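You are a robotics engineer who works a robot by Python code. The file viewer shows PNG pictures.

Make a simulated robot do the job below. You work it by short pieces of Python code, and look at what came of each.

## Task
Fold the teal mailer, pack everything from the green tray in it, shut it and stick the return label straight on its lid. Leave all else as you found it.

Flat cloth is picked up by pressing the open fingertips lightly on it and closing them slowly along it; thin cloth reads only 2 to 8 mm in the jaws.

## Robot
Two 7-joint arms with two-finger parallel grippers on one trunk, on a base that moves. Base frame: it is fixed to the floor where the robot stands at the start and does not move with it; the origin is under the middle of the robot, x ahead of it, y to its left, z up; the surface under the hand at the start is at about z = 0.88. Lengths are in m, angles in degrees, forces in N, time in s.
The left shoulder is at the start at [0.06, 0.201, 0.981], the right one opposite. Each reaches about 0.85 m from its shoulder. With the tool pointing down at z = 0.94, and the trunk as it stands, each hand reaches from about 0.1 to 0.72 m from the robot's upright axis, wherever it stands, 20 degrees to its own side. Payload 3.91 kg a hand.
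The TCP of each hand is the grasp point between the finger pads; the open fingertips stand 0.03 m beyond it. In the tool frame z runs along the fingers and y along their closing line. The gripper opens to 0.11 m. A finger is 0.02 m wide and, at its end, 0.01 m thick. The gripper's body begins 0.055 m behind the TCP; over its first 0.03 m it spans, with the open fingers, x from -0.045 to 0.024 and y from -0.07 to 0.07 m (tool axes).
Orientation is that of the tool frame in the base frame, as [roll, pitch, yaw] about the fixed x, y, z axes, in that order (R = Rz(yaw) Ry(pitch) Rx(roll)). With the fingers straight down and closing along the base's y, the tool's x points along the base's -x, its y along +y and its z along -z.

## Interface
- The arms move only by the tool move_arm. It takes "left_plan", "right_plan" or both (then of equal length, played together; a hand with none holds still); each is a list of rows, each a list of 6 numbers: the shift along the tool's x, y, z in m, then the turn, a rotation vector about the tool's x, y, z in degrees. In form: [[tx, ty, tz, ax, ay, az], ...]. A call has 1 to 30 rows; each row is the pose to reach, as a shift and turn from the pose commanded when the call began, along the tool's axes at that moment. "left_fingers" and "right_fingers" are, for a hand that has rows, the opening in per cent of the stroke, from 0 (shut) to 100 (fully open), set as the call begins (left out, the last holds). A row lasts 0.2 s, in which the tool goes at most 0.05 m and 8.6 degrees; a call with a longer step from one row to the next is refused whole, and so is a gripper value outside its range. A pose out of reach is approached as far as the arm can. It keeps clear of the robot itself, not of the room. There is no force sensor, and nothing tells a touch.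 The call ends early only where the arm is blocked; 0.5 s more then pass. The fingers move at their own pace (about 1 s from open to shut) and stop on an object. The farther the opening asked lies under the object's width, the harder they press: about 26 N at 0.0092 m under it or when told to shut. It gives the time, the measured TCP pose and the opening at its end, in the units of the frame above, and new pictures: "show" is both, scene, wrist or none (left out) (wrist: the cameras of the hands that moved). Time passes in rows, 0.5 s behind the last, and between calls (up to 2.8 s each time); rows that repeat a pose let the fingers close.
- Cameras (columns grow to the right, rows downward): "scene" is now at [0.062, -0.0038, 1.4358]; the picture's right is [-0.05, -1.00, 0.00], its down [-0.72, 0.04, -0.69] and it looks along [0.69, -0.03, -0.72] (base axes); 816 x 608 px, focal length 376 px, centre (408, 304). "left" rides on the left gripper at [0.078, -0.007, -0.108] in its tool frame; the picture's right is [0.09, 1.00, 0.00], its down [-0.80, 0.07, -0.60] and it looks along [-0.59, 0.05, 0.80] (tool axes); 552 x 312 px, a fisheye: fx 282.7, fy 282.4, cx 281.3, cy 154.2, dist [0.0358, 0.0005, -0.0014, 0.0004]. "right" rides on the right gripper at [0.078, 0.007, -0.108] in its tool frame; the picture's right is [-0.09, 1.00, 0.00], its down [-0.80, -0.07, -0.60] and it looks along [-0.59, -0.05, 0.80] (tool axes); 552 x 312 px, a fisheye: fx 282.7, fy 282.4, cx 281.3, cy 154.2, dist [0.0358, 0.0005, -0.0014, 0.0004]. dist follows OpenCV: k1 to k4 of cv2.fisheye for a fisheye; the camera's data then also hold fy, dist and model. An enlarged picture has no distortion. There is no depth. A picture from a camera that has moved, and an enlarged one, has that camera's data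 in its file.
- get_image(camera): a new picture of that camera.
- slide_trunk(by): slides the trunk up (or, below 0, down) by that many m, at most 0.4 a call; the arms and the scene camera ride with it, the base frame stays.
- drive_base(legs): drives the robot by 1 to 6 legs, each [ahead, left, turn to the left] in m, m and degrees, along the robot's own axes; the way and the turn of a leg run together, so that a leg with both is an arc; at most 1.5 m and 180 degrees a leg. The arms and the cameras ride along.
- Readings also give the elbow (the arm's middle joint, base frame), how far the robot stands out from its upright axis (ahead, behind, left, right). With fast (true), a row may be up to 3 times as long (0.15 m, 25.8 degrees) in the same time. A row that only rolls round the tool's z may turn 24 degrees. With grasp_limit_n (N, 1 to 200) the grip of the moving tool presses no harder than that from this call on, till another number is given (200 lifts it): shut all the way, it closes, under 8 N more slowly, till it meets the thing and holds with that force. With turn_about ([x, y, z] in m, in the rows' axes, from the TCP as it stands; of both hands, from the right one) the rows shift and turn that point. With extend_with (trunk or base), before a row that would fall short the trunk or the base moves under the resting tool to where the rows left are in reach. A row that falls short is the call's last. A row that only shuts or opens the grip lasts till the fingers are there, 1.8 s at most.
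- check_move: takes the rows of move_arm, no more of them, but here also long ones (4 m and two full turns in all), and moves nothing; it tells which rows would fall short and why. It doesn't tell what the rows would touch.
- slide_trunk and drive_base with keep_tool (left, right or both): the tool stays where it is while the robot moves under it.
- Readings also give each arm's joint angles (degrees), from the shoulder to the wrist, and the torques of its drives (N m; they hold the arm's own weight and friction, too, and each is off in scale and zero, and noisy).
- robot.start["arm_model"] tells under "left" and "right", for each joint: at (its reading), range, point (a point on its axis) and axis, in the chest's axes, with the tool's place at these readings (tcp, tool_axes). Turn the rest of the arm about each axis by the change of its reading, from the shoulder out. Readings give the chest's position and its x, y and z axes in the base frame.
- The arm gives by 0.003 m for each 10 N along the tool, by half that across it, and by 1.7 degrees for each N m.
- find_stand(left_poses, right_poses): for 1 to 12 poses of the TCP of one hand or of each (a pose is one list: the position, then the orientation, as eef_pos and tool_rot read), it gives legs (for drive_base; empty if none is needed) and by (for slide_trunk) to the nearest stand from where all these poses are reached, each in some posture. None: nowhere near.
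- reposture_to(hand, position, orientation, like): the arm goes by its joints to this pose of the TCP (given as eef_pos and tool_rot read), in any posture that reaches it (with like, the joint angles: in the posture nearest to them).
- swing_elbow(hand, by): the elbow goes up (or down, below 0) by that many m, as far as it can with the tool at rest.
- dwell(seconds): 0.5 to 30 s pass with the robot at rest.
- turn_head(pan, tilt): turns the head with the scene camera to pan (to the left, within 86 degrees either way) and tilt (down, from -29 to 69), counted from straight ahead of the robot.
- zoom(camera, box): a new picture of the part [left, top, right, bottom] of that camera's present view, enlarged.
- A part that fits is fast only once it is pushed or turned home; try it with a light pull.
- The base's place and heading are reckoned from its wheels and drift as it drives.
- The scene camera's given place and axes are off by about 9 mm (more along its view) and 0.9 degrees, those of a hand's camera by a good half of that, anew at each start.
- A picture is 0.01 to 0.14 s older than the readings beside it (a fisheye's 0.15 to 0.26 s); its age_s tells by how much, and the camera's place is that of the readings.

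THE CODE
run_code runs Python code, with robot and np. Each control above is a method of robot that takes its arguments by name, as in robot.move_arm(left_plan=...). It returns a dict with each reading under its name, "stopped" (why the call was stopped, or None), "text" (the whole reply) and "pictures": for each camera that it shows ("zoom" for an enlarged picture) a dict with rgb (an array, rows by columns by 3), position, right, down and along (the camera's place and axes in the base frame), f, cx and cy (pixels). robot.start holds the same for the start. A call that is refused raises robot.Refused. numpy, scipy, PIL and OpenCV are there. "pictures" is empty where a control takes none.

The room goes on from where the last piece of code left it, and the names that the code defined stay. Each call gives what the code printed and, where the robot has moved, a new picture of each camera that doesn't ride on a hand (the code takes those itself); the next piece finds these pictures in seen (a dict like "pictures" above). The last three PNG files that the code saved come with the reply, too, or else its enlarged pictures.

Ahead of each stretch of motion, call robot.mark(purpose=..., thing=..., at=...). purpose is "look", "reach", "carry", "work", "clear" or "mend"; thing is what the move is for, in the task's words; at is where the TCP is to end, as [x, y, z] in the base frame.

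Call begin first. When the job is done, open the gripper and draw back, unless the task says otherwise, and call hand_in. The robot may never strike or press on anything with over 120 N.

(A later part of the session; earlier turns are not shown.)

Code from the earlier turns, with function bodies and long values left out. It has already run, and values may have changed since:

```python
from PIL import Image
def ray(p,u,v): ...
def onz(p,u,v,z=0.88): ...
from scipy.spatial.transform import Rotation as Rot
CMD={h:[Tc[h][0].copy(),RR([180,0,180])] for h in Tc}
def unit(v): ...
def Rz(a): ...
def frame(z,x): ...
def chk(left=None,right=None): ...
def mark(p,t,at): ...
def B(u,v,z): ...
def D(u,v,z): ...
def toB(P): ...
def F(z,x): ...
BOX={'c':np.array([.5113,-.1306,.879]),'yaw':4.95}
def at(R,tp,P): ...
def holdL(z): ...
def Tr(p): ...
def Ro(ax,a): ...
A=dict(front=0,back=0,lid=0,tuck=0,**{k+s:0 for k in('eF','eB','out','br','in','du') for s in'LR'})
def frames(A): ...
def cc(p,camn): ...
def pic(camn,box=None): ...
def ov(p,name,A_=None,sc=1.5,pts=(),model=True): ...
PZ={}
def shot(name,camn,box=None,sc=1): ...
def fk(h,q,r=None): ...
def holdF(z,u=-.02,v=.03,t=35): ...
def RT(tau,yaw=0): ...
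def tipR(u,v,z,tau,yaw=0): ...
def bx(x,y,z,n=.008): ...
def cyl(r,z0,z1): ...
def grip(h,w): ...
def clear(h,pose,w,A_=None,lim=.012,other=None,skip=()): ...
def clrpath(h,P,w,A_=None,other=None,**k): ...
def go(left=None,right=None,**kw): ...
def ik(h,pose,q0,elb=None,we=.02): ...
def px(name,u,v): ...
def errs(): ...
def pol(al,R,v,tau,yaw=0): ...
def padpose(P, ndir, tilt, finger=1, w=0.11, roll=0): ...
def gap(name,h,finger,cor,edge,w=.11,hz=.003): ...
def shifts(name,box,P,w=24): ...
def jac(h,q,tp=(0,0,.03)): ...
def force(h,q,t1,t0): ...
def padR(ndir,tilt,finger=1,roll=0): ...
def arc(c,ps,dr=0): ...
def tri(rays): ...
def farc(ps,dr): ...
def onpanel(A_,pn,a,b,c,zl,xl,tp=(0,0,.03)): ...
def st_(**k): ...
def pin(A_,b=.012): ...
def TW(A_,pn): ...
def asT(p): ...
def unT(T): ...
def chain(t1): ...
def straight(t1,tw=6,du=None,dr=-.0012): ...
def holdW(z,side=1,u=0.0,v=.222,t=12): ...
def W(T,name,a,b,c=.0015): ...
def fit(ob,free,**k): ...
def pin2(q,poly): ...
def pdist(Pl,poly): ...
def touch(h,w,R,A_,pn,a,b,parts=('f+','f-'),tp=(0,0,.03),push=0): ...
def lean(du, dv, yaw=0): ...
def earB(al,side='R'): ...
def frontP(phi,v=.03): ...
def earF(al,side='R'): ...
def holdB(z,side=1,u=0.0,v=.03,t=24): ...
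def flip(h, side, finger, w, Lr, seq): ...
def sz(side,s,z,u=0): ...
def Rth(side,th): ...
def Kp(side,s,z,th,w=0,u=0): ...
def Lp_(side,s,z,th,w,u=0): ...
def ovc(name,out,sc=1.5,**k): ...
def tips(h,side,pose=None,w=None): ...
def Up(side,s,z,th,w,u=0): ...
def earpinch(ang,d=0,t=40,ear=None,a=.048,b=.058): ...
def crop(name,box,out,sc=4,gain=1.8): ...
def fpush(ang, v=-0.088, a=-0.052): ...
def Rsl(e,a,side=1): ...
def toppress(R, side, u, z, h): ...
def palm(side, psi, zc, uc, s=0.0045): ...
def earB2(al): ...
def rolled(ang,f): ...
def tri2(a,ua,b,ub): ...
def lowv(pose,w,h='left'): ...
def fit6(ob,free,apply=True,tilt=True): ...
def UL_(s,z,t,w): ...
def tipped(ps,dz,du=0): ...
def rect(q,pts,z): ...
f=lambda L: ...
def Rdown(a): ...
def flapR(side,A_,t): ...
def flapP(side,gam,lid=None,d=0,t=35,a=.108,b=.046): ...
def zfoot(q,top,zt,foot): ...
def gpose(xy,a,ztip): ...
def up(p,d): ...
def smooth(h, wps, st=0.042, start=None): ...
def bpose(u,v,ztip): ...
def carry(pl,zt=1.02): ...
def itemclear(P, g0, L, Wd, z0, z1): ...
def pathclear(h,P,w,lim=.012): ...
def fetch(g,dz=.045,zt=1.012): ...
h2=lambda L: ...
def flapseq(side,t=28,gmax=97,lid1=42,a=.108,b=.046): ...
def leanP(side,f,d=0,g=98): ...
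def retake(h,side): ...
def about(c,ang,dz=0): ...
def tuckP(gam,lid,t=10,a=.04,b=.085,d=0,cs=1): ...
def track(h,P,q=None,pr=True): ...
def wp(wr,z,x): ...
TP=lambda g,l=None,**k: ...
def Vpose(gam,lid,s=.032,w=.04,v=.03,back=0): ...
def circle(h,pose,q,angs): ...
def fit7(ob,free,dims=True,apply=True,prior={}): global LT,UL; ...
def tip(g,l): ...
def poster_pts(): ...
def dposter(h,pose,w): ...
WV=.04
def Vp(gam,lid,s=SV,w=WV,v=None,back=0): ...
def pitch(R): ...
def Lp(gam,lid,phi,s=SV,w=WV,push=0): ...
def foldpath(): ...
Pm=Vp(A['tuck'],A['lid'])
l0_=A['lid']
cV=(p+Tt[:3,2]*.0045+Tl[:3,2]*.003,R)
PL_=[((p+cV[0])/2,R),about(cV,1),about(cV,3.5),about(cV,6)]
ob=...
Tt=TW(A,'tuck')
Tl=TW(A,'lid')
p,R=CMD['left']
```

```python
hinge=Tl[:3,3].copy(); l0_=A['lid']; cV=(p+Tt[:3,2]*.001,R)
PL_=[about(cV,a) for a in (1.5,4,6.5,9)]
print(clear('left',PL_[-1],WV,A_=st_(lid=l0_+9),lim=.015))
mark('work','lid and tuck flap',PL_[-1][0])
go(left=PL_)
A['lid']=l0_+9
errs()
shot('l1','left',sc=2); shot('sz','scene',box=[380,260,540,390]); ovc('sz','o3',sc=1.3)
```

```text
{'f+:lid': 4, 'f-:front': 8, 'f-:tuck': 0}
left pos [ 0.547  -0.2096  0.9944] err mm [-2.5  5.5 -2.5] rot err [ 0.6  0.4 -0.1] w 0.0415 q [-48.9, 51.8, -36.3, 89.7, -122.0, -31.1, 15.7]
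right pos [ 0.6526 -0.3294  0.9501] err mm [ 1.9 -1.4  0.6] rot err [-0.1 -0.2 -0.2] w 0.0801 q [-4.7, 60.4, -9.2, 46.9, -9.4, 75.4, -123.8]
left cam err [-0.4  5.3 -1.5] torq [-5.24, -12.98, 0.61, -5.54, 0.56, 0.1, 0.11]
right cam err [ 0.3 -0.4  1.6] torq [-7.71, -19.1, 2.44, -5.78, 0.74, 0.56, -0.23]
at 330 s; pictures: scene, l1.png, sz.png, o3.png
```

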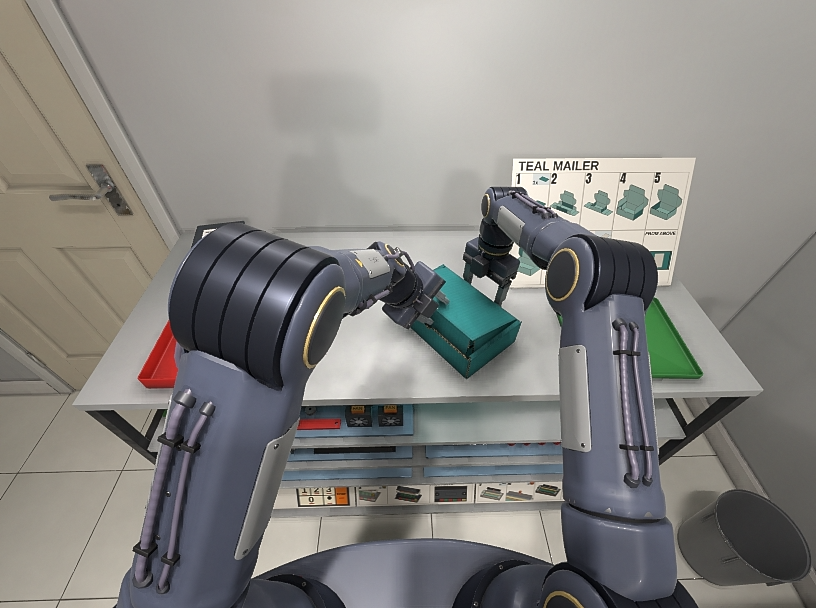

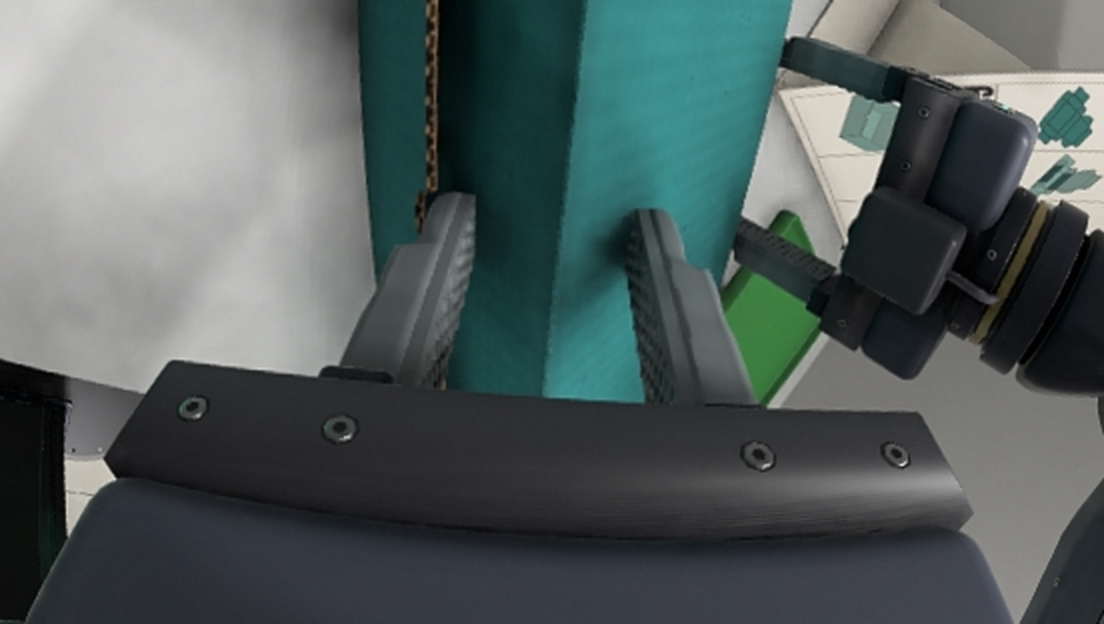

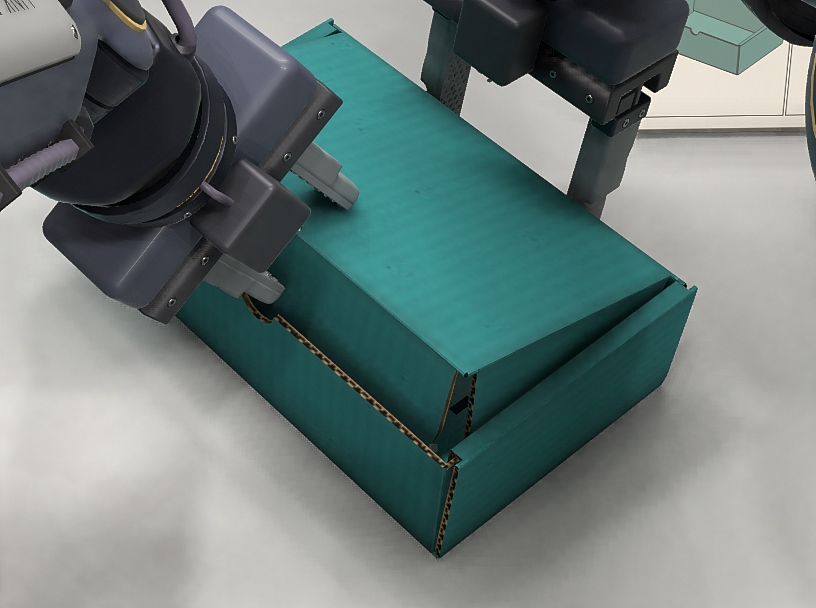

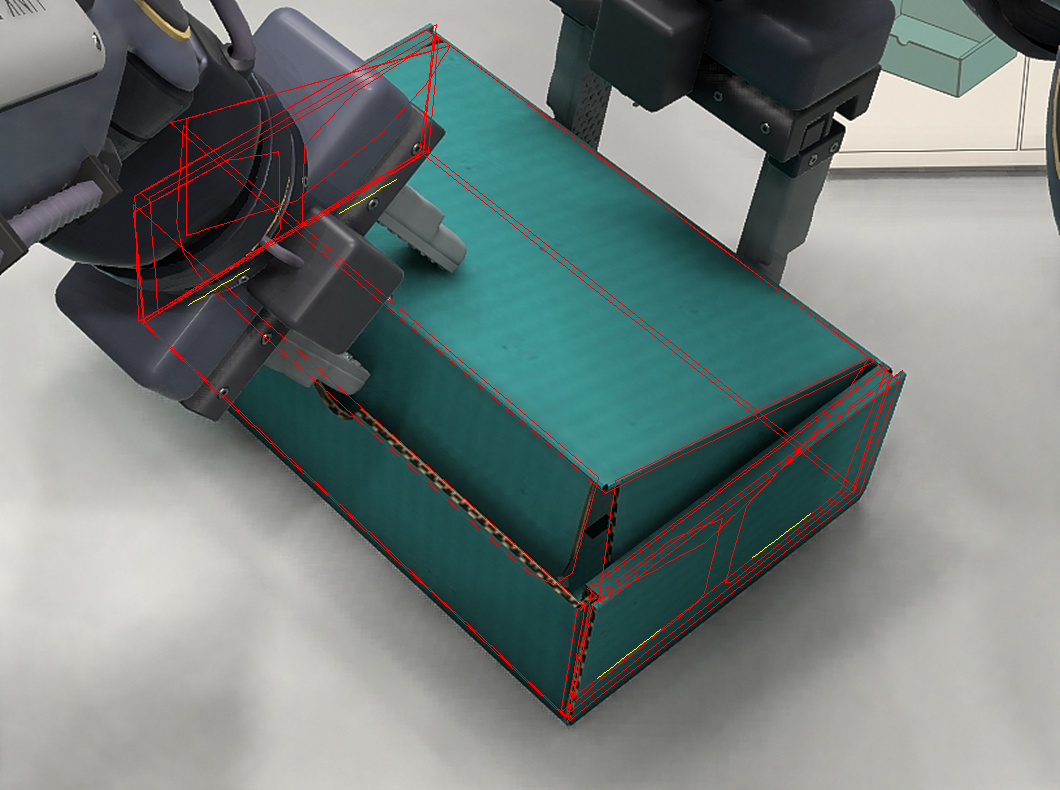

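```python
Tl=TW(A,'lid'); p,R=CMD['left']; tp=np.array([0,.02,.03]); lt=Tl[:3,:3].T@(p+R@tp-Tl[:3,3]); print(np.round(lt,4),pitch(R))
def Tp(lid,phi,push=0,a=lt[0]):
    R=F((np.cos(np.radians(phi)),0,-np.sin(np.radians(phi))),(0,1,0))
    return touch('left',WV,R,st_(lid=lid),'lid',a,0,parts=('f+',),tp=tuple(tp),push=push)
l1_=A['lid']; le=180-A['back']
sts=[(l1_,58,0),(l1_+.5,65,0),(l1_+1.5,72,0),(l1_+3.5,79,0),(l1_+7,85,0),(l1_+11,89,0),(le-2,91,0),(le,91,0),(le,91,.0015),(le,91,.0015)]
PL_=[Tp(*s) for s in sts]
for P_,s in zip(PL_,sts): print(np.round(s,3),np.round(toB(P_[0][None])[0],4),clear('left',P_,WV,A_=st_(lid=s[0],tuck=min(100,90+(le-s[0])*.6)),lim=.012,other=('right',tuple(CMD['right']),.08)))
r=chk(PL_); assert 'every row is in reach' in r['text']
mark('work','lid of the mailer',PL_[-1][0])
go(left=PL_)
A['lid']=le; A['tuck']=89
errs()
shot('l1','left',sc=2); shot('r1','right',sc=2); shot('sz','scene',box=[380,260,540,390])
```

```text
[ 0.1133 -0.0003 -0.0054] 52.17296015660651
[72.45 58.    0.  ] [-0.067  -0.      0.1168] {'f+:lid': 0, 'f-:front': 7, 'f-:tuck': 0}
[72.95 65.    0.  ] [-0.0652  0.      0.1198] {'f+:lid': 0, 'f-:front': 12, 'f-:tuck': 0}
[73.95 72.    0.  ] [-0.0633  0.      0.1215] {'f+:lid': 0, 'f-:lid': 11, 'f-:tuck': 3}
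[75.95 79.    0.  ] [-0.0613  0.      0.121 ] {'f+:lid': 0, 'f-:lid': 9, 'f-:tuck': 4}
[79.45 85.    0.  ] [-0.06   -0.      0.1167] {'f+:lid': 0, 'f-:lid': 8, 'f-:tuck': 5}
[83.45 89.    0.  ] [-0.0591  0.      0.1104] {'f+:lid': 0, 'f-:lid': 7, 'f-:tuck': 6}
[87.104 91.     0.   ] [-0.0586  0.      0.1039] {'f+:lid': 0, 'f-:front': 6, 'f-:lid': 7, 'f-:tuck': 6}
[89.104 91.     0.   ] [-0.0588  0.      0.1001] {'f+:lid': 0, 'f-:front': 2, 'f-:lid': 7, 'f-:tuck': 6}
[89.104 91.     0.002] [-0.0588  0.      0.0986] {'f+:lid': 0, 'f-:front': 1, 'f-:lid': 7, 'f-:tuck': 6}
[89.104 91.     0.002] [-0.0588  0.      0.0986] {'f+:lid': 0, 'f-:front': 1, 'f-:lid': 7, 'f-:tuck': 6}
every row is in reach
left pos [ 0.5541 -0.2193  0.9792] err mm [-1.3  1.8  0.9] rot err [ 0.4  0.1 -0.3] w 0.0402 q [-51.5, 76.2, -55.5, 50.1, -144.9, -79.8, 51.6]
right pos [ 0.6507 -0.3296  0.9512] err mm [-0.  -1.6  1.7] rot err [-0. -0. -0.] w 0.0801 q [-4.7, 60.3, -9.1, 46.9, -9.3, 75.5, -123.9]
left cam err [0.3 2.3 2.6] torq [-3.19, -14.21, -1.81, -3.56, -0.15, -0.05, 0.15]
right cam err [-1.6  0.   3.7] torq [-6.24, -18.87, 1.49, -7.13, 0.19, 0.28, -0.23]
at 332 s; pictures: scene, l1.png, r1.png, sz.png
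```

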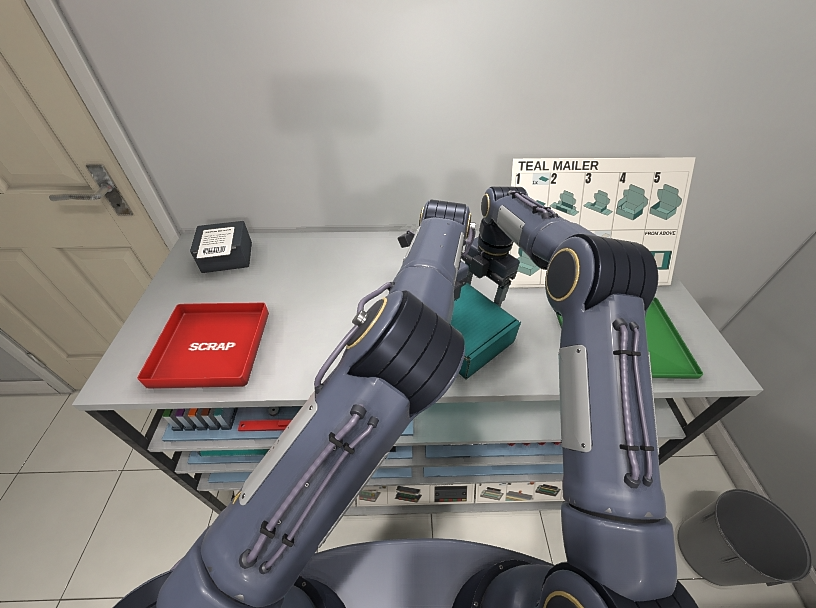

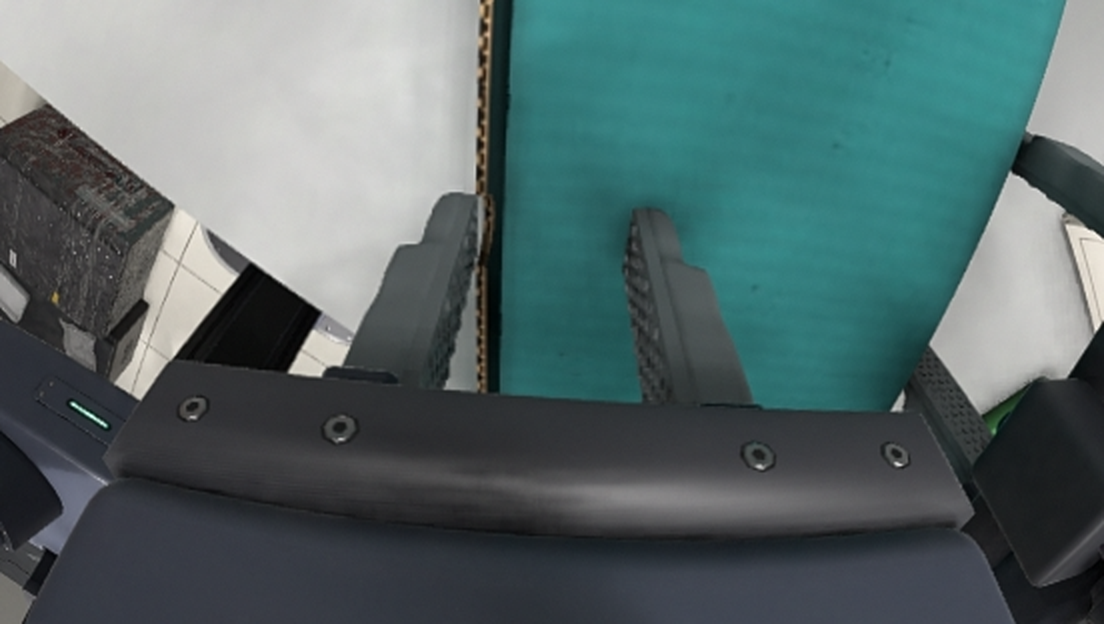

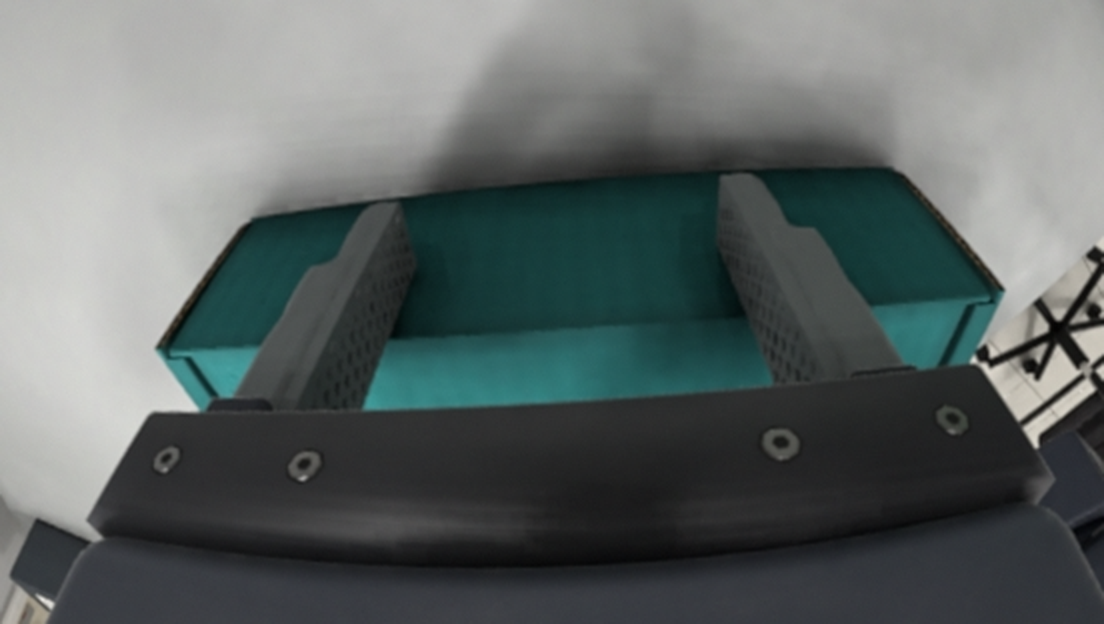

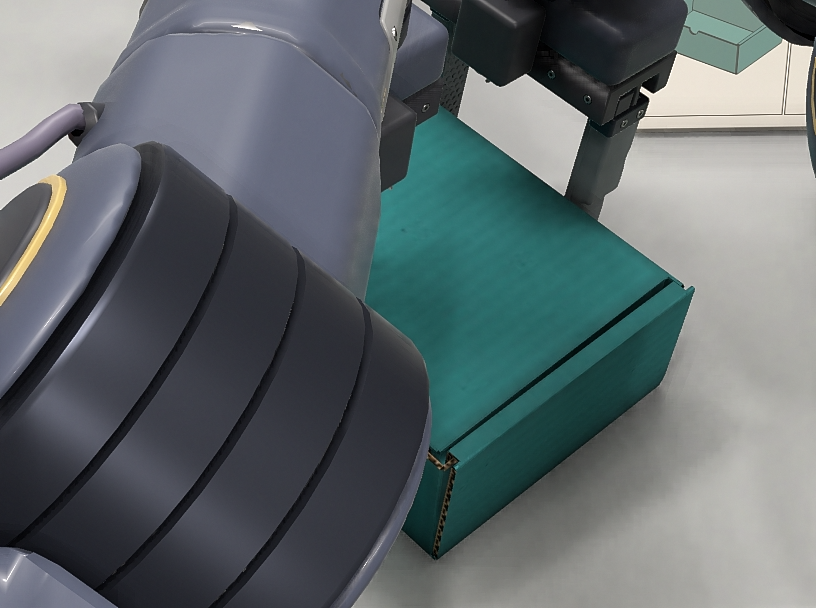

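```python
shot('sc','scene',box=[455,335,495,365]); ovc('sc','o1',sc=1); shot('lz','left',box=[200,0,340,140],sc=1.5)
```

```text
at 332 s; pictures: sc.png, o1.png, lz.png
```

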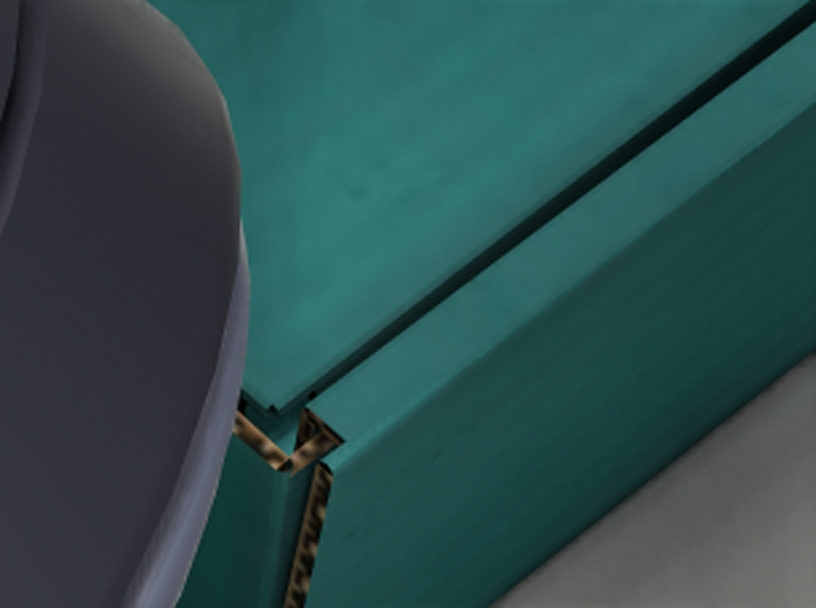

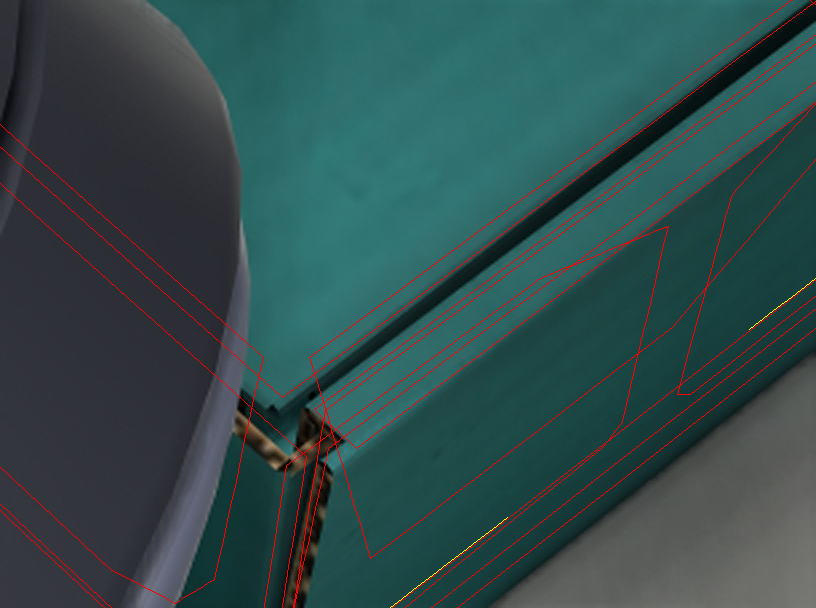

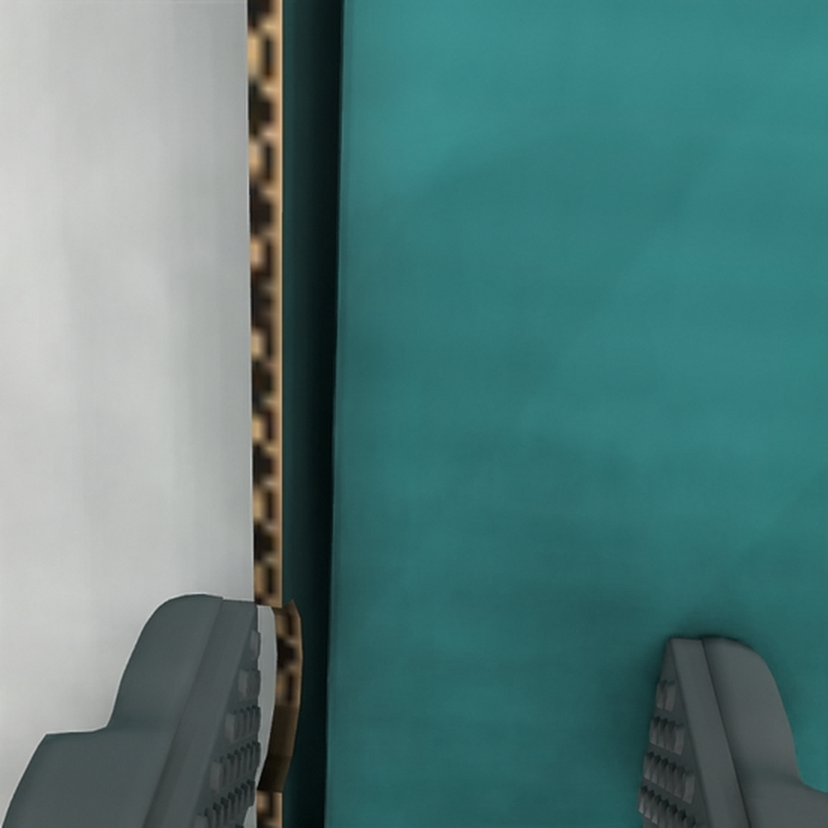

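```python
shot('lab','scene',box=[175,205,275,280]); shot('po','scene',box=[575,225,685,290]); print([k for k in PZ.keys()])
```

```text
['g1', 'g2', 'g3', 'g4', 's0', 'z0', 'r0', 'l0', 'z1', 'z2', 'z3', 'l1', 'r1', 'l2', 'zt', 'zg', 'zb', 'rg', 'zp', 's1', 'lz', 'sz', 'lz2', 'rz', 'sc', 'lab', 'po']
at 332 s; pictures: lab.png, po.png
```

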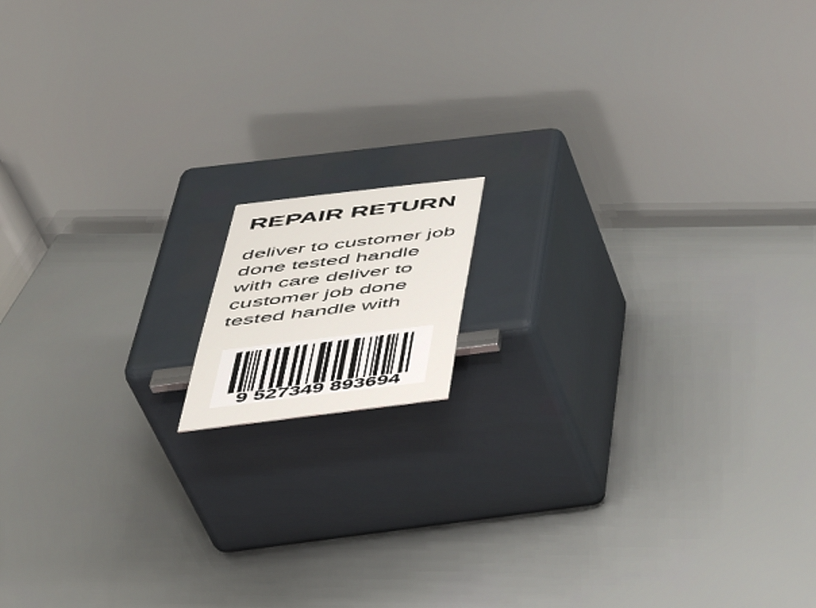

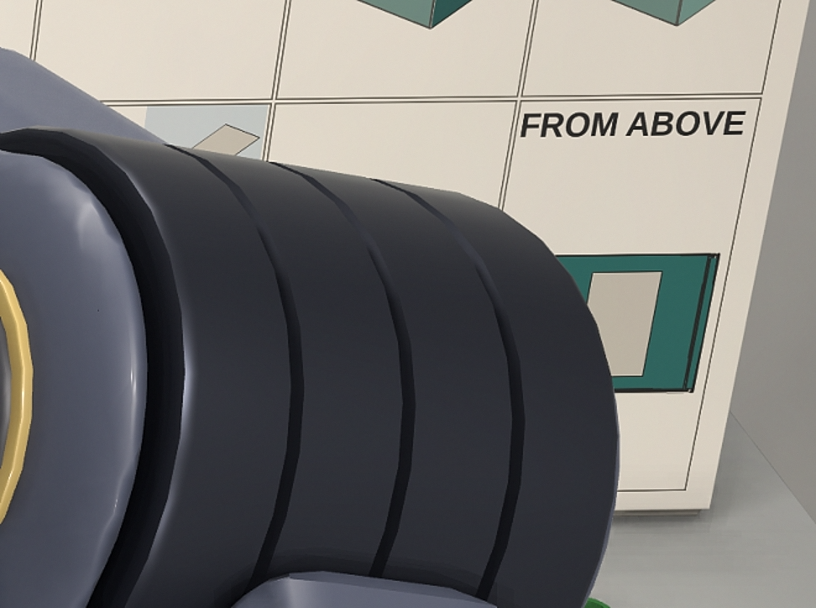

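```python
q=cc(PZ['lab'],'scene')
bl=np.ravel(onz(q,217,551,.8797)); br=np.ravel(onz(q,606,504,.8797)); bb=np.ravel(onz(q,626,300,.8797)); print(bl,br,bb,np.linalg.norm(bl-br),np.linalg.norm(bb-br))
def height(P0,uv):
    o,d=ray(q,*uv); t=np.linalg.lstsq(np.c_[d,-np.array([0,0,1.])],P0-o,rcond=None)[0]; return t[1],np.linalg.norm(o+t[0]*d-P0-np.array([0,0,t[1]]))
print(height(bl,(125,377)),height(br,(532,327)),height(bb,(565,129)))
UVL=[(235,204),(485,177),(449,399),(177,432)]
for z in (.96,.965,.97,.975,.98):
    C=np.array([np.ravel(onz(q,*uv,z)) for uv in UVL]); e=[C[(i+1)%4]-C[i] for i in range(4)]
    print(z,np.round(C.mean(0),4),[round(np.linalg.norm(x),4) for x in e],[round(np.degrees(np.arctan2(x[1],x[0])),1) for x in e])
z=.97
C=np.array([np.ravel(onz(q,*uv,z)) for uv in UVL]); ax=unit(C[0]+C[1]-C[2]-C[3]); ne=(C[2]+C[3])/2
for nm,uv in (('lipL',(150,388)),('lipR',(500,345)),('topL',(126,377)),('topR',(531,327))): print(nm,round((np.ravel(onz(q,*uv,z))-ne)@ax,4))
print((bl-ne)@ax,(br-ne)@ax)
```

```text
[0.7483 0.3775 0.8797] [0.7761 0.2612 0.8797] [0.8823 0.2892 0.8797] 0.11959924684782375 0.10985241639695453
(np.float64(0.07065710192323653), np.float64(0.00014157963610473043)) (np.float64(0.07236873685765044), np.float64(0.0008252547053528723)) (np.float64(0.07036063569909881), np.float64(0.0006916492586777025))
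0.96 [0.777  0.3197 0.96  ] [np.float64(0.0758), np.float64(0.1138), np.float64(0.0758), np.float64(0.1142)] [np.float64(-76.3), np.float64(-165.4), np.float64(104.0), np.float64(14.6)]
0.965 [0.7707 0.3154 0.965 ] [np.float64(0.0752), np.float64(0.1128), np.float64(0.0752), np.float64(0.1133)] [np.float64(-76.3), np.float64(-165.4), np.float64(104.0), np.float64(14.6)]
0.97 [0.7643 0.3111 0.97  ] [np.float64(0.0745), np.float64(0.1118), np.float64(0.0745), np.float64(0.1123)] [np.float64(-76.3), np.float64(-165.4), np.float64(104.0), np.float64(14.6)]
0.975 [0.758  0.3067 0.975 ] [np.float64(0.0739), np.float64(0.1108), np.float64(0.0739), np.float64(0.1113)] [np.float64(-76.3), np.float64(-165.4), np.float64(104.0), np.float64(14.6)]
0.98 [0.7517 0.3024 0.98  ] [np.float64(0.0732), np.float64(0.1098), np.float64(0.0732), np.float64(0.1103)] [np.float64(-76.3), np.float64(-165.4), np.float64(104.0), np.float64(14.6)]
lipL 0.0229
lipR 0.0226
topL 0.0297
topR 0.0296
0.057197194275051454 0.05483959636866045
at 332 s; pictures: none, as the robot has not moved
```

```python
ZL=.952
C=np.array([np.ravel(onz(q,*uv,ZL)) for uv in UVL]); lax=unit(C[0]+C[1]-C[2]-C[3]); lne=(C[2]+C[3])/2; LL=np.linalg.norm((C[0]+C[1]-C[2]-C[3])/2); LW=np.linalg.norm(C[0]-C[1]); print(lne,lax,LL,LW)
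qs=cc(PZ['sz'],'scene'); shot('s0','scene'); qs=cc(PZ['s0'],'scene')
TR=np.array([np.ravel(onz(qs,*uv,.91)) for uv in ((178,304),(268,303),(247,380),(137,380))]); print(np.round(TR,3))
def Rl(ax,ph,cs=1):
    z=ax*np.cos(np.radians(ph))-np.array([0,0,np.sin(np.radians(ph))]); return frame(z,cs*np.cross([0,0,1],ax))
def Lpose(ne,ax,ph,depth=.017,cs=1,back=0,dz=0):
    R=Rl(ax,ph,cs); return (ne+ax*depth+np.array([0,0,dz])-(.03+back)*R[:,2],R)
def lowest(P,w,h='left'):
    Gp=grip(h,w); out={}
    for k,v_ in Gp.items():
        X=v_@P[1].T+P[0]; out[k]=round(X[:,2].min()-.8797,3)
    X=np.vstack(list(Gp.values()))@P[1].T+P[0]; m=(X[:,0]<TR[:,0].max()+.005)&(X[:,1]>TR[:,1].min()-.005)
    out['over tray']=round(X[m,2].min()-.8797,3) if m.any() else None
    return out
for ph in (10,15,20): print(ph,lowest(Lpose(lne,lax,ph),.025),lowest(Lpose(lne,lax,ph,back=.04),.025))
p,R=CMD['left']
for cs in (1,-1):
    Ppre=Lpose(lne,lax,17,cs=cs,back=.045); Pg=Lpose(lne,lax,17,cs=cs)
    W1=(p+np.array([0,0,.035]),R); 
    Rm=Rot.from_matrix([R,Ppre[1]]).mean().as_matrix()
    PL_=smooth('left',[W1,(np.array([.60,.05,1.05]),Rm),(Ppre[0]+np.array([-.03,-.03,.04]),Ppre[1]),Ppre])
    print(cs,len(PL_)); qq=track('left',PL_+[Pg])
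    Ppl=Lpose(B(-.058,-.015,.07+.03),D(1,0,0),17,cs=cs)
    P2=smooth('left',[(Pg[0]+np.array([-.03,0,.07]),Pg[1]),up(Ppl,.05),Ppl],start=Pg); track('left',P2,qq)
    r=chk(PL_+[Pg]+P2)
```

```text
[0.7312 0.3121 0.952 ] [0.9678 0.2518 0.    ] 0.11558203194888286 0.07689160840266082
[[0.61  0.362 0.91 ]
 [0.622 0.158 0.91 ]
 [0.42  0.139 0.91 ]
 [0.411 0.349 0.91 ]]
10 {'f+': np.float64(0.085), 'f-': np.float64(0.049), 'body': np.float64(0.027), 'wrist': np.float64(0.06), 'cam': np.float64(0.068), 'over tray': np.float64(0.028)} {'f+': np.float64(0.092), 'f-': np.float64(0.056), 'body': np.float64(0.033), 'wrist': np.float64(0.067), 'cam': np.float64(0.075), 'over tray': np.float64(0.033)}
15 {'f+': np.float64(0.084), 'f-': np.float64(0.051), 'body': np.float64(0.036), 'wrist': np.float64(0.074), 'cam': np.float64(0.08), 'over tray': np.float64(0.037)} {'f+': np.float64(0.095), 'f-': np.float64(0.061), 'body': np.float64(0.047), 'wrist': np.float64(0.084), 'cam': np.float64(0.09), 'over tray': np.float64(0.047)}
20 {'f+': np.float64(0.084), 'f-': np.float64(0.051), 'body': np.float64(0.045), 'wrist': np.float64(0.087), 'cam': np.float64(0.091), 'over tray': np.float64(0.047)} {'f+': np.float64(0.098), 'f-': np.float64(0.065), 'body': np.float64(0.059), 'wrist': np.float64(0.101), 'cam': np.float64(0.105), 'over tray': np.float64(0.059)}
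1 15
0 [ -52.   72.  -57.   53. -145.  -79.   51.] 0.0 elb [ 0.25 -0.16  1.27]
3 [ -53.   60.  -63.   76. -141.  -54.   43.] 0.0 elb [ 0.22 -0.12  1.32]
6 [ -45.   48.  -60.   89. -130.  -30.   30.] 0.0 elb [ 0.22 -0.05  1.35]
9 [-28.  44. -51.  94. -72. -19. -25.] 0.0 elb [0.24 0.02 1.35]
12 [-18.  59. -60.  88. -31. -38. -41.] 0.0 elb [0.31 0.03 1.27]
15 [ -3.  71. -56.  63. -28. -33. -36.] 0.0 elb [0.35 0.07 1.19]
0 [ -6.  65. -56.  69. -33. -33. -34.] 0.0 elb [0.33 0.07 1.23]
3 [-19.  56. -57.  89. -37. -44. -41.] 0.0 elb [0.3  0.02 1.29]
6 [-30.  52. -56. 101. -41. -52. -47.] 0.0 elb [ 0.27 -0.01  1.32]
9 [-40.  51. -53. 108. -43. -55. -51.] 0.0 elb [ 0.24 -0.04  1.34]
12 [-48.  53. -47. 109. -44. -56. -53.] 0.0 elb [ 0.22 -0.08  1.34]
15 [-49.  61. -42. 107. -41. -60. -57.] 0.0 elb [ 0.24 -0.11  1.31]
every row is in reach
-1 19
0 [ -52.   74.  -57.   49. -147.  -83.   49.] 0.0 elb [ 0.25 -0.16  1.26]
3 [ -53.   70.  -62.   59. -160.  -74.   27.] 0.0 elb [ 0.24 -0.16  1.28]
6 [ -56.   69.  -70.   72. -164.  -55.    4.] 0.0 elb [ 0.23 -0.16  1.28]
9 [ -54.   68.  -74.   84. -164.  -30.  -19.] 0.0 elb [ 0.23 -0.15  1.29]
12 [ -44.   61.  -68.   92. -164.   -0.  -46.] 0.0 elb [ 0.26 -0.09  1.31]
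15 [  -1.   42.  -17.   92. -164.   27. -103.] 0.0 elb [0.25 0.13 1.32]
18 [  51.   64.   55.   76. -164.   26. -172.] 0.0004 elb [0.2  0.31 1.14]
19 [  44.   69.   51.   63. -164.   20. -172.] 0.0 elb [0.24 0.29 1.12]
0 [  45.   62.   49.   69. -158.   20. -172.] 0.0 elb [0.22 0.29 1.16]
3 [  49.   55.   55.   89. -161.   22. -171.] 0.0 elb [0.19 0.3  1.19]
6 [  48.   54.   59.  101. -164.   23. -171.] 0.0 elb [0.19 0.3  1.2 ]
9 [  40.   55.   59.  108. -164.   23. -172.] 0.0007 elb [0.22 0.28 1.2 ]
12 [  27.   58.   57.  109. -164.   21. -172.] 0.0016 elb [0.27 0.23 1.2 ]
15 [  18.   64.   51.  106. -164.   21. -172.] 0.0062 elb [0.31 0.19 1.19]
left hand would fall short: row 29, 30 (row 29: the arm would meet the other arm; short by 0.035 m and 345.0 degrees; another posture of the arm reaches the last pose; with extend_with the robot looks for a place from which the rows are in reach)
at 332 s; pictures: scene, s0.png
```

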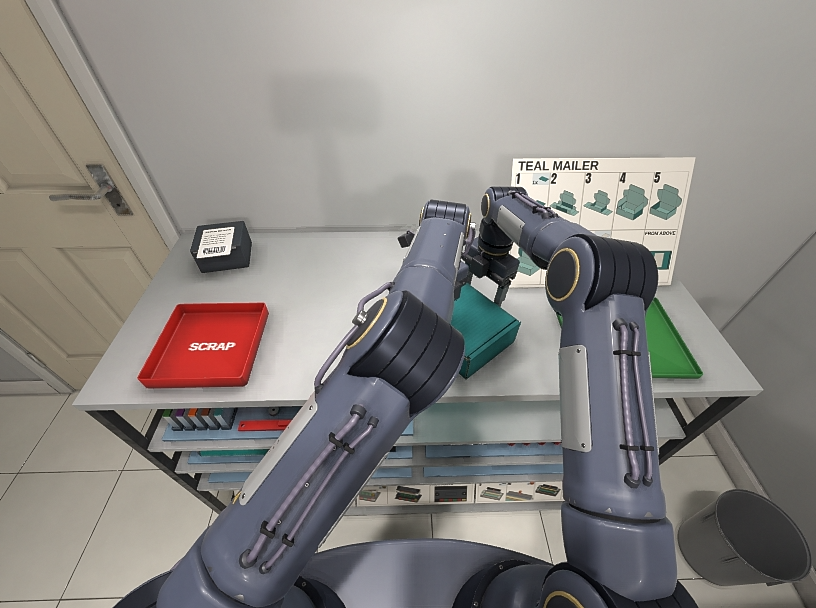

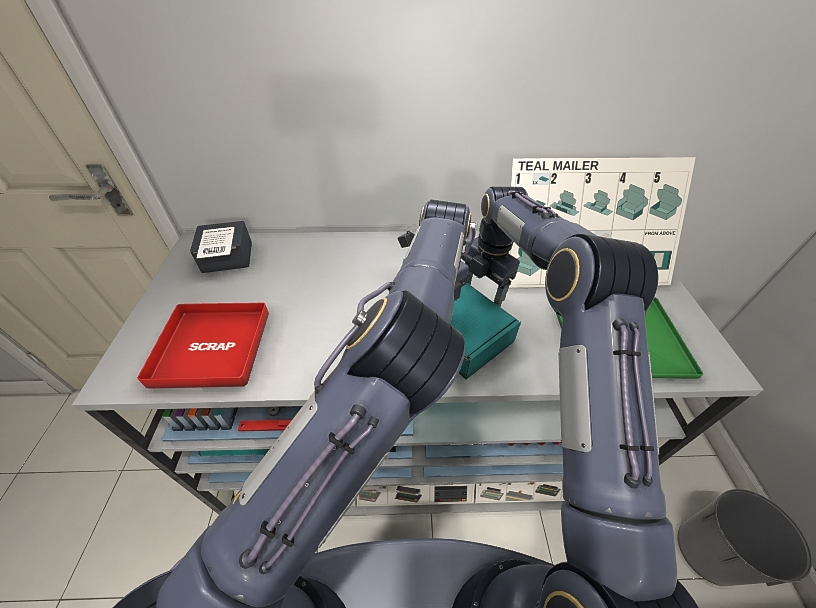

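```python
p,R=CMD['left']
Ppre=Lpose(lne,lax,20,back=.04,dz=-.0025)
dn=[(p-np.array([0,0,.003]),R)]*2
W1=(p+np.array([0,0,.04]),R); Rm=Rot.from_matrix([R,Ppre[1]]).mean().as_matrix()
PL_=[(p+np.array([0,0,.008]),R)]+smooth('left',[W1,(np.array([.60,.05,1.06]),Rm),(Ppre[0]+np.array([-.035,-.03,.045]),Ppre[1]),Ppre],start=(p+np.array([0,0,.008]),R))
pr,Rr_=CMD['right']
Rh=F((0,0,-1),(1,0,0)); Ph_=(B(.06,-.015,.07+.03+.075),Rh)
PR_=[(pr+D(.004,0,.004),Rr_)]+smooth('right',[(pr+D(.01,0,.06),Rr_),Ph_],st=.02,start=(pr+D(.004,0,.004),Rr_)); PR_+=[PR_[-1]]*(len(PL_)-len(PR_))
for a_,b_ in zip(PL_,PR_): print(clear('left',a_,.04,lim=.012,other=('right',b_,.08)),clear('right',b_,.08,lim=.012),lowest(a_,.04)['over tray'])
r=chk(dn+PL_,[tuple(CMD['right'])]*2+PR_); assert 'every row is in reach' in r['text']
mark('work','lid of the mailer',dn[0][0]); go(left=dn); errs(); shot('sc','scene',box=[455,335,495,365])
mark('reach','return label',Ppre[0]); go(PL_,PR_,lf=26,rf=73)
errs()
shot('l1','left',sc=2); shot('sz','scene',box=[380,250,540,390])
```

```text
{'f+:lid': 7, 'f-:front': 9, 'f-:lid': 10, 'f-:tuck': 11} {'f+:back': 1, 'f+:lid': 4, 'f-:back': 0, 'f-:lid': 4} None
{} {'f+:back': 3, 'f+:lid': 5, 'f-:back': 2, 'f-:lid': 4} None
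{} {'f+:back': 12, 'f+:lid': 11, 'f-:back': 11, 'f-:lid': 11} None
{} {} None
{} {} None
{} {} None
{} {} None
{} {} 0.253
{} {} 0.24
{} {} 0.162
{} {} 0.121
{} {} 0.118
{} {} 0.113
{} {} 0.096
{} {} 0.071
{} {} 0.056
every row is in reach
left pos [ 0.5541 -0.2194  0.9789] err mm [-1.3  1.7  3.6] rot err [ 0.4  0.3 -0.2] w 0.0402 q [-51.4, 76.3, -55.5, 49.9, -144.9, -79.9, 51.6]
right pos [ 0.6506 -0.3297  0.951 ] err mm [-0.1 -1.7  1.5] rot err [-0. -0. -0.] w 0.0801 q [-4.7, 60.4, -9.1, 46.8, -9.3, 75.6, -123.9]
left cam err [0.1 2.  5.6] torq [-2.65, -11.52, -1.26, -2.43, -0.08, 0.3, 0.14]
right cam err [-1.6  0.   3.6] torq [-6.33, -18.88, 1.51, -7.06, 0.21, 0.21, -0.23]
left pos [0.6862 0.303  0.9745] err mm [2.2 3.2 1.1] rot err [ 0.2  0.3 -0.3] w 0.0284 q [-3.8, 60.4, -46.9, 74.0, -32.5, -31.2, -45.2]
right pos [ 0.6231 -0.3195  1.0551] err mm [-0.2  0.3  0.4] rot err [ 0.2  0.1 -0. ] w 0.0801 q [-11.3, 48.7, -10.0, 52.1, -12.4, 81.3, -120.0]
left cam err [2.2 1.8 1.3] torq [-6.47, -16.84, -2.03, -5.05, 0.42, -0.66, 0.09]
right cam err [ 0.1  1.4 -0. ] torq [-5.1, -17.18, 1.19, -7.19, -0.08, -0.06, -0.2]
at 337 s; pictures: scene, sc.png, l1.png, sz.png
```

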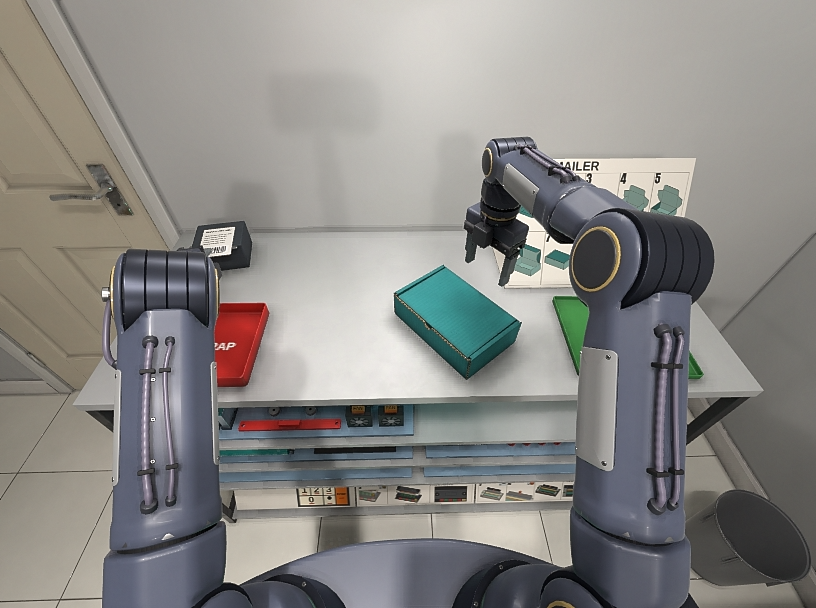

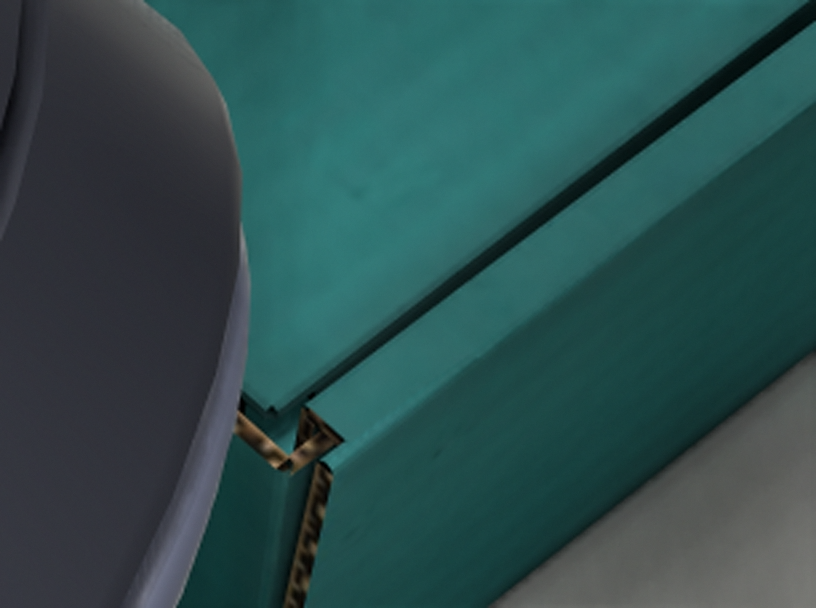

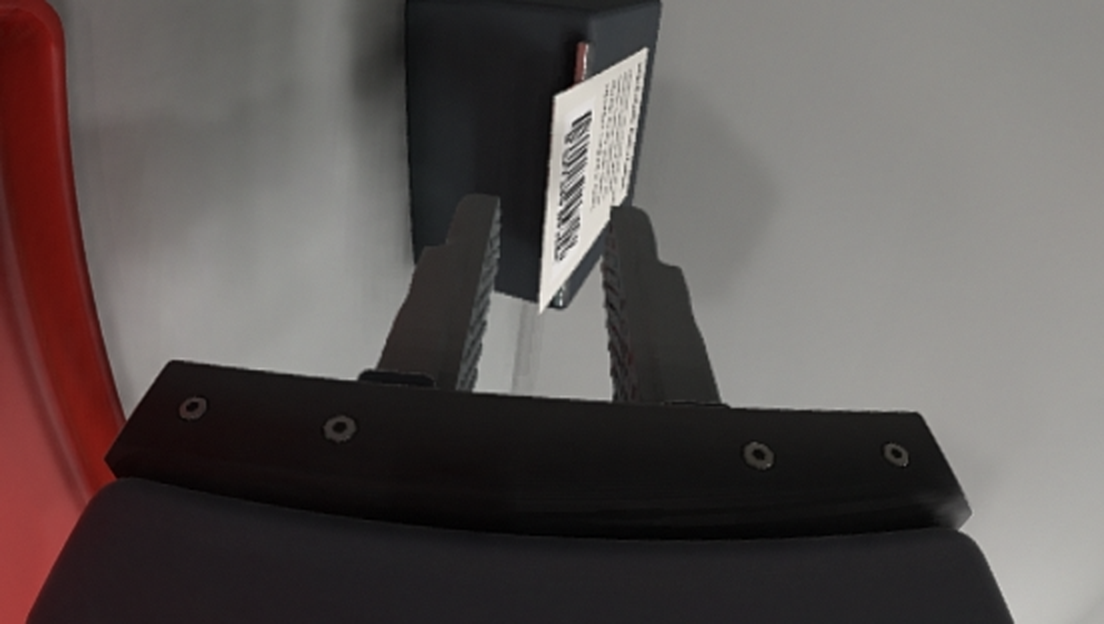

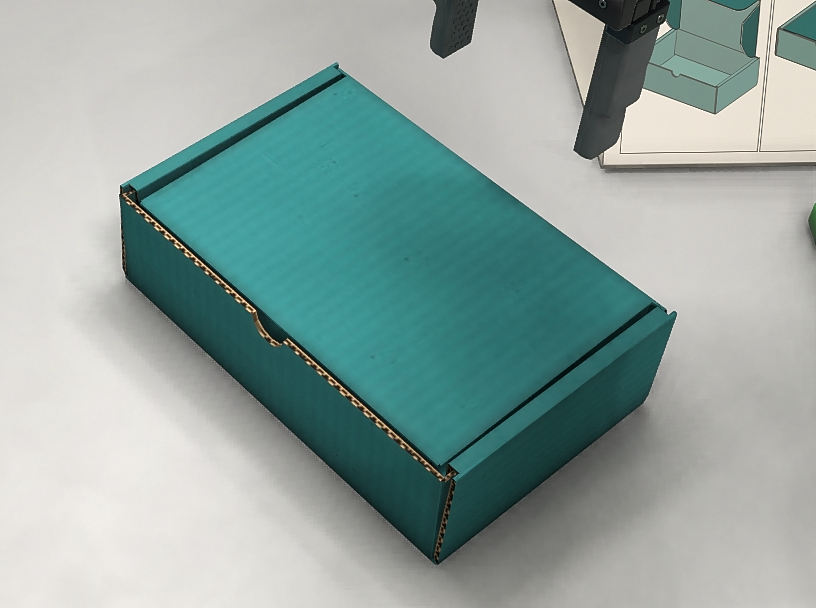

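```python
shot('lz','left',box=[200,0,380,180],sc=2)
X=[tri2('l1',a,'lab',b) for a,b in (((554,95),(177,432)),((538,313),(449,399)),((648,48),(235,204)))]
for x in X: print(np.round(x[0],4),round(x[1],4))
lip=tri2('l1',(581,43),'lab',(150,388)); print(lip)
ne2=(X[0][0]+X[1][0])/2; print(ne2,lne,(lip[0]-ne2)@lax, np.degrees(np.arctan2(*(X[2][0]-X[0][0])[[1,0]])))
Image.fromarray(PZ['zp']['rgb']).save('o1.png')
```

```text
[0.7166 0.3453 0.9567] 0.0003
[0.738  0.2732 0.9552] 0.0018
[0.8258 0.3726 0.9579] 0.0005
(array([0.737 , 0.3623, 0.9556]), np.float64(0.0007155871086722861))
[0.7273 0.3093 0.956 ] [0.7312 0.3121 0.952 ] 0.022728217508705746 14.037299806888825
at 337 s; pictures: lz.png, o1.png
```

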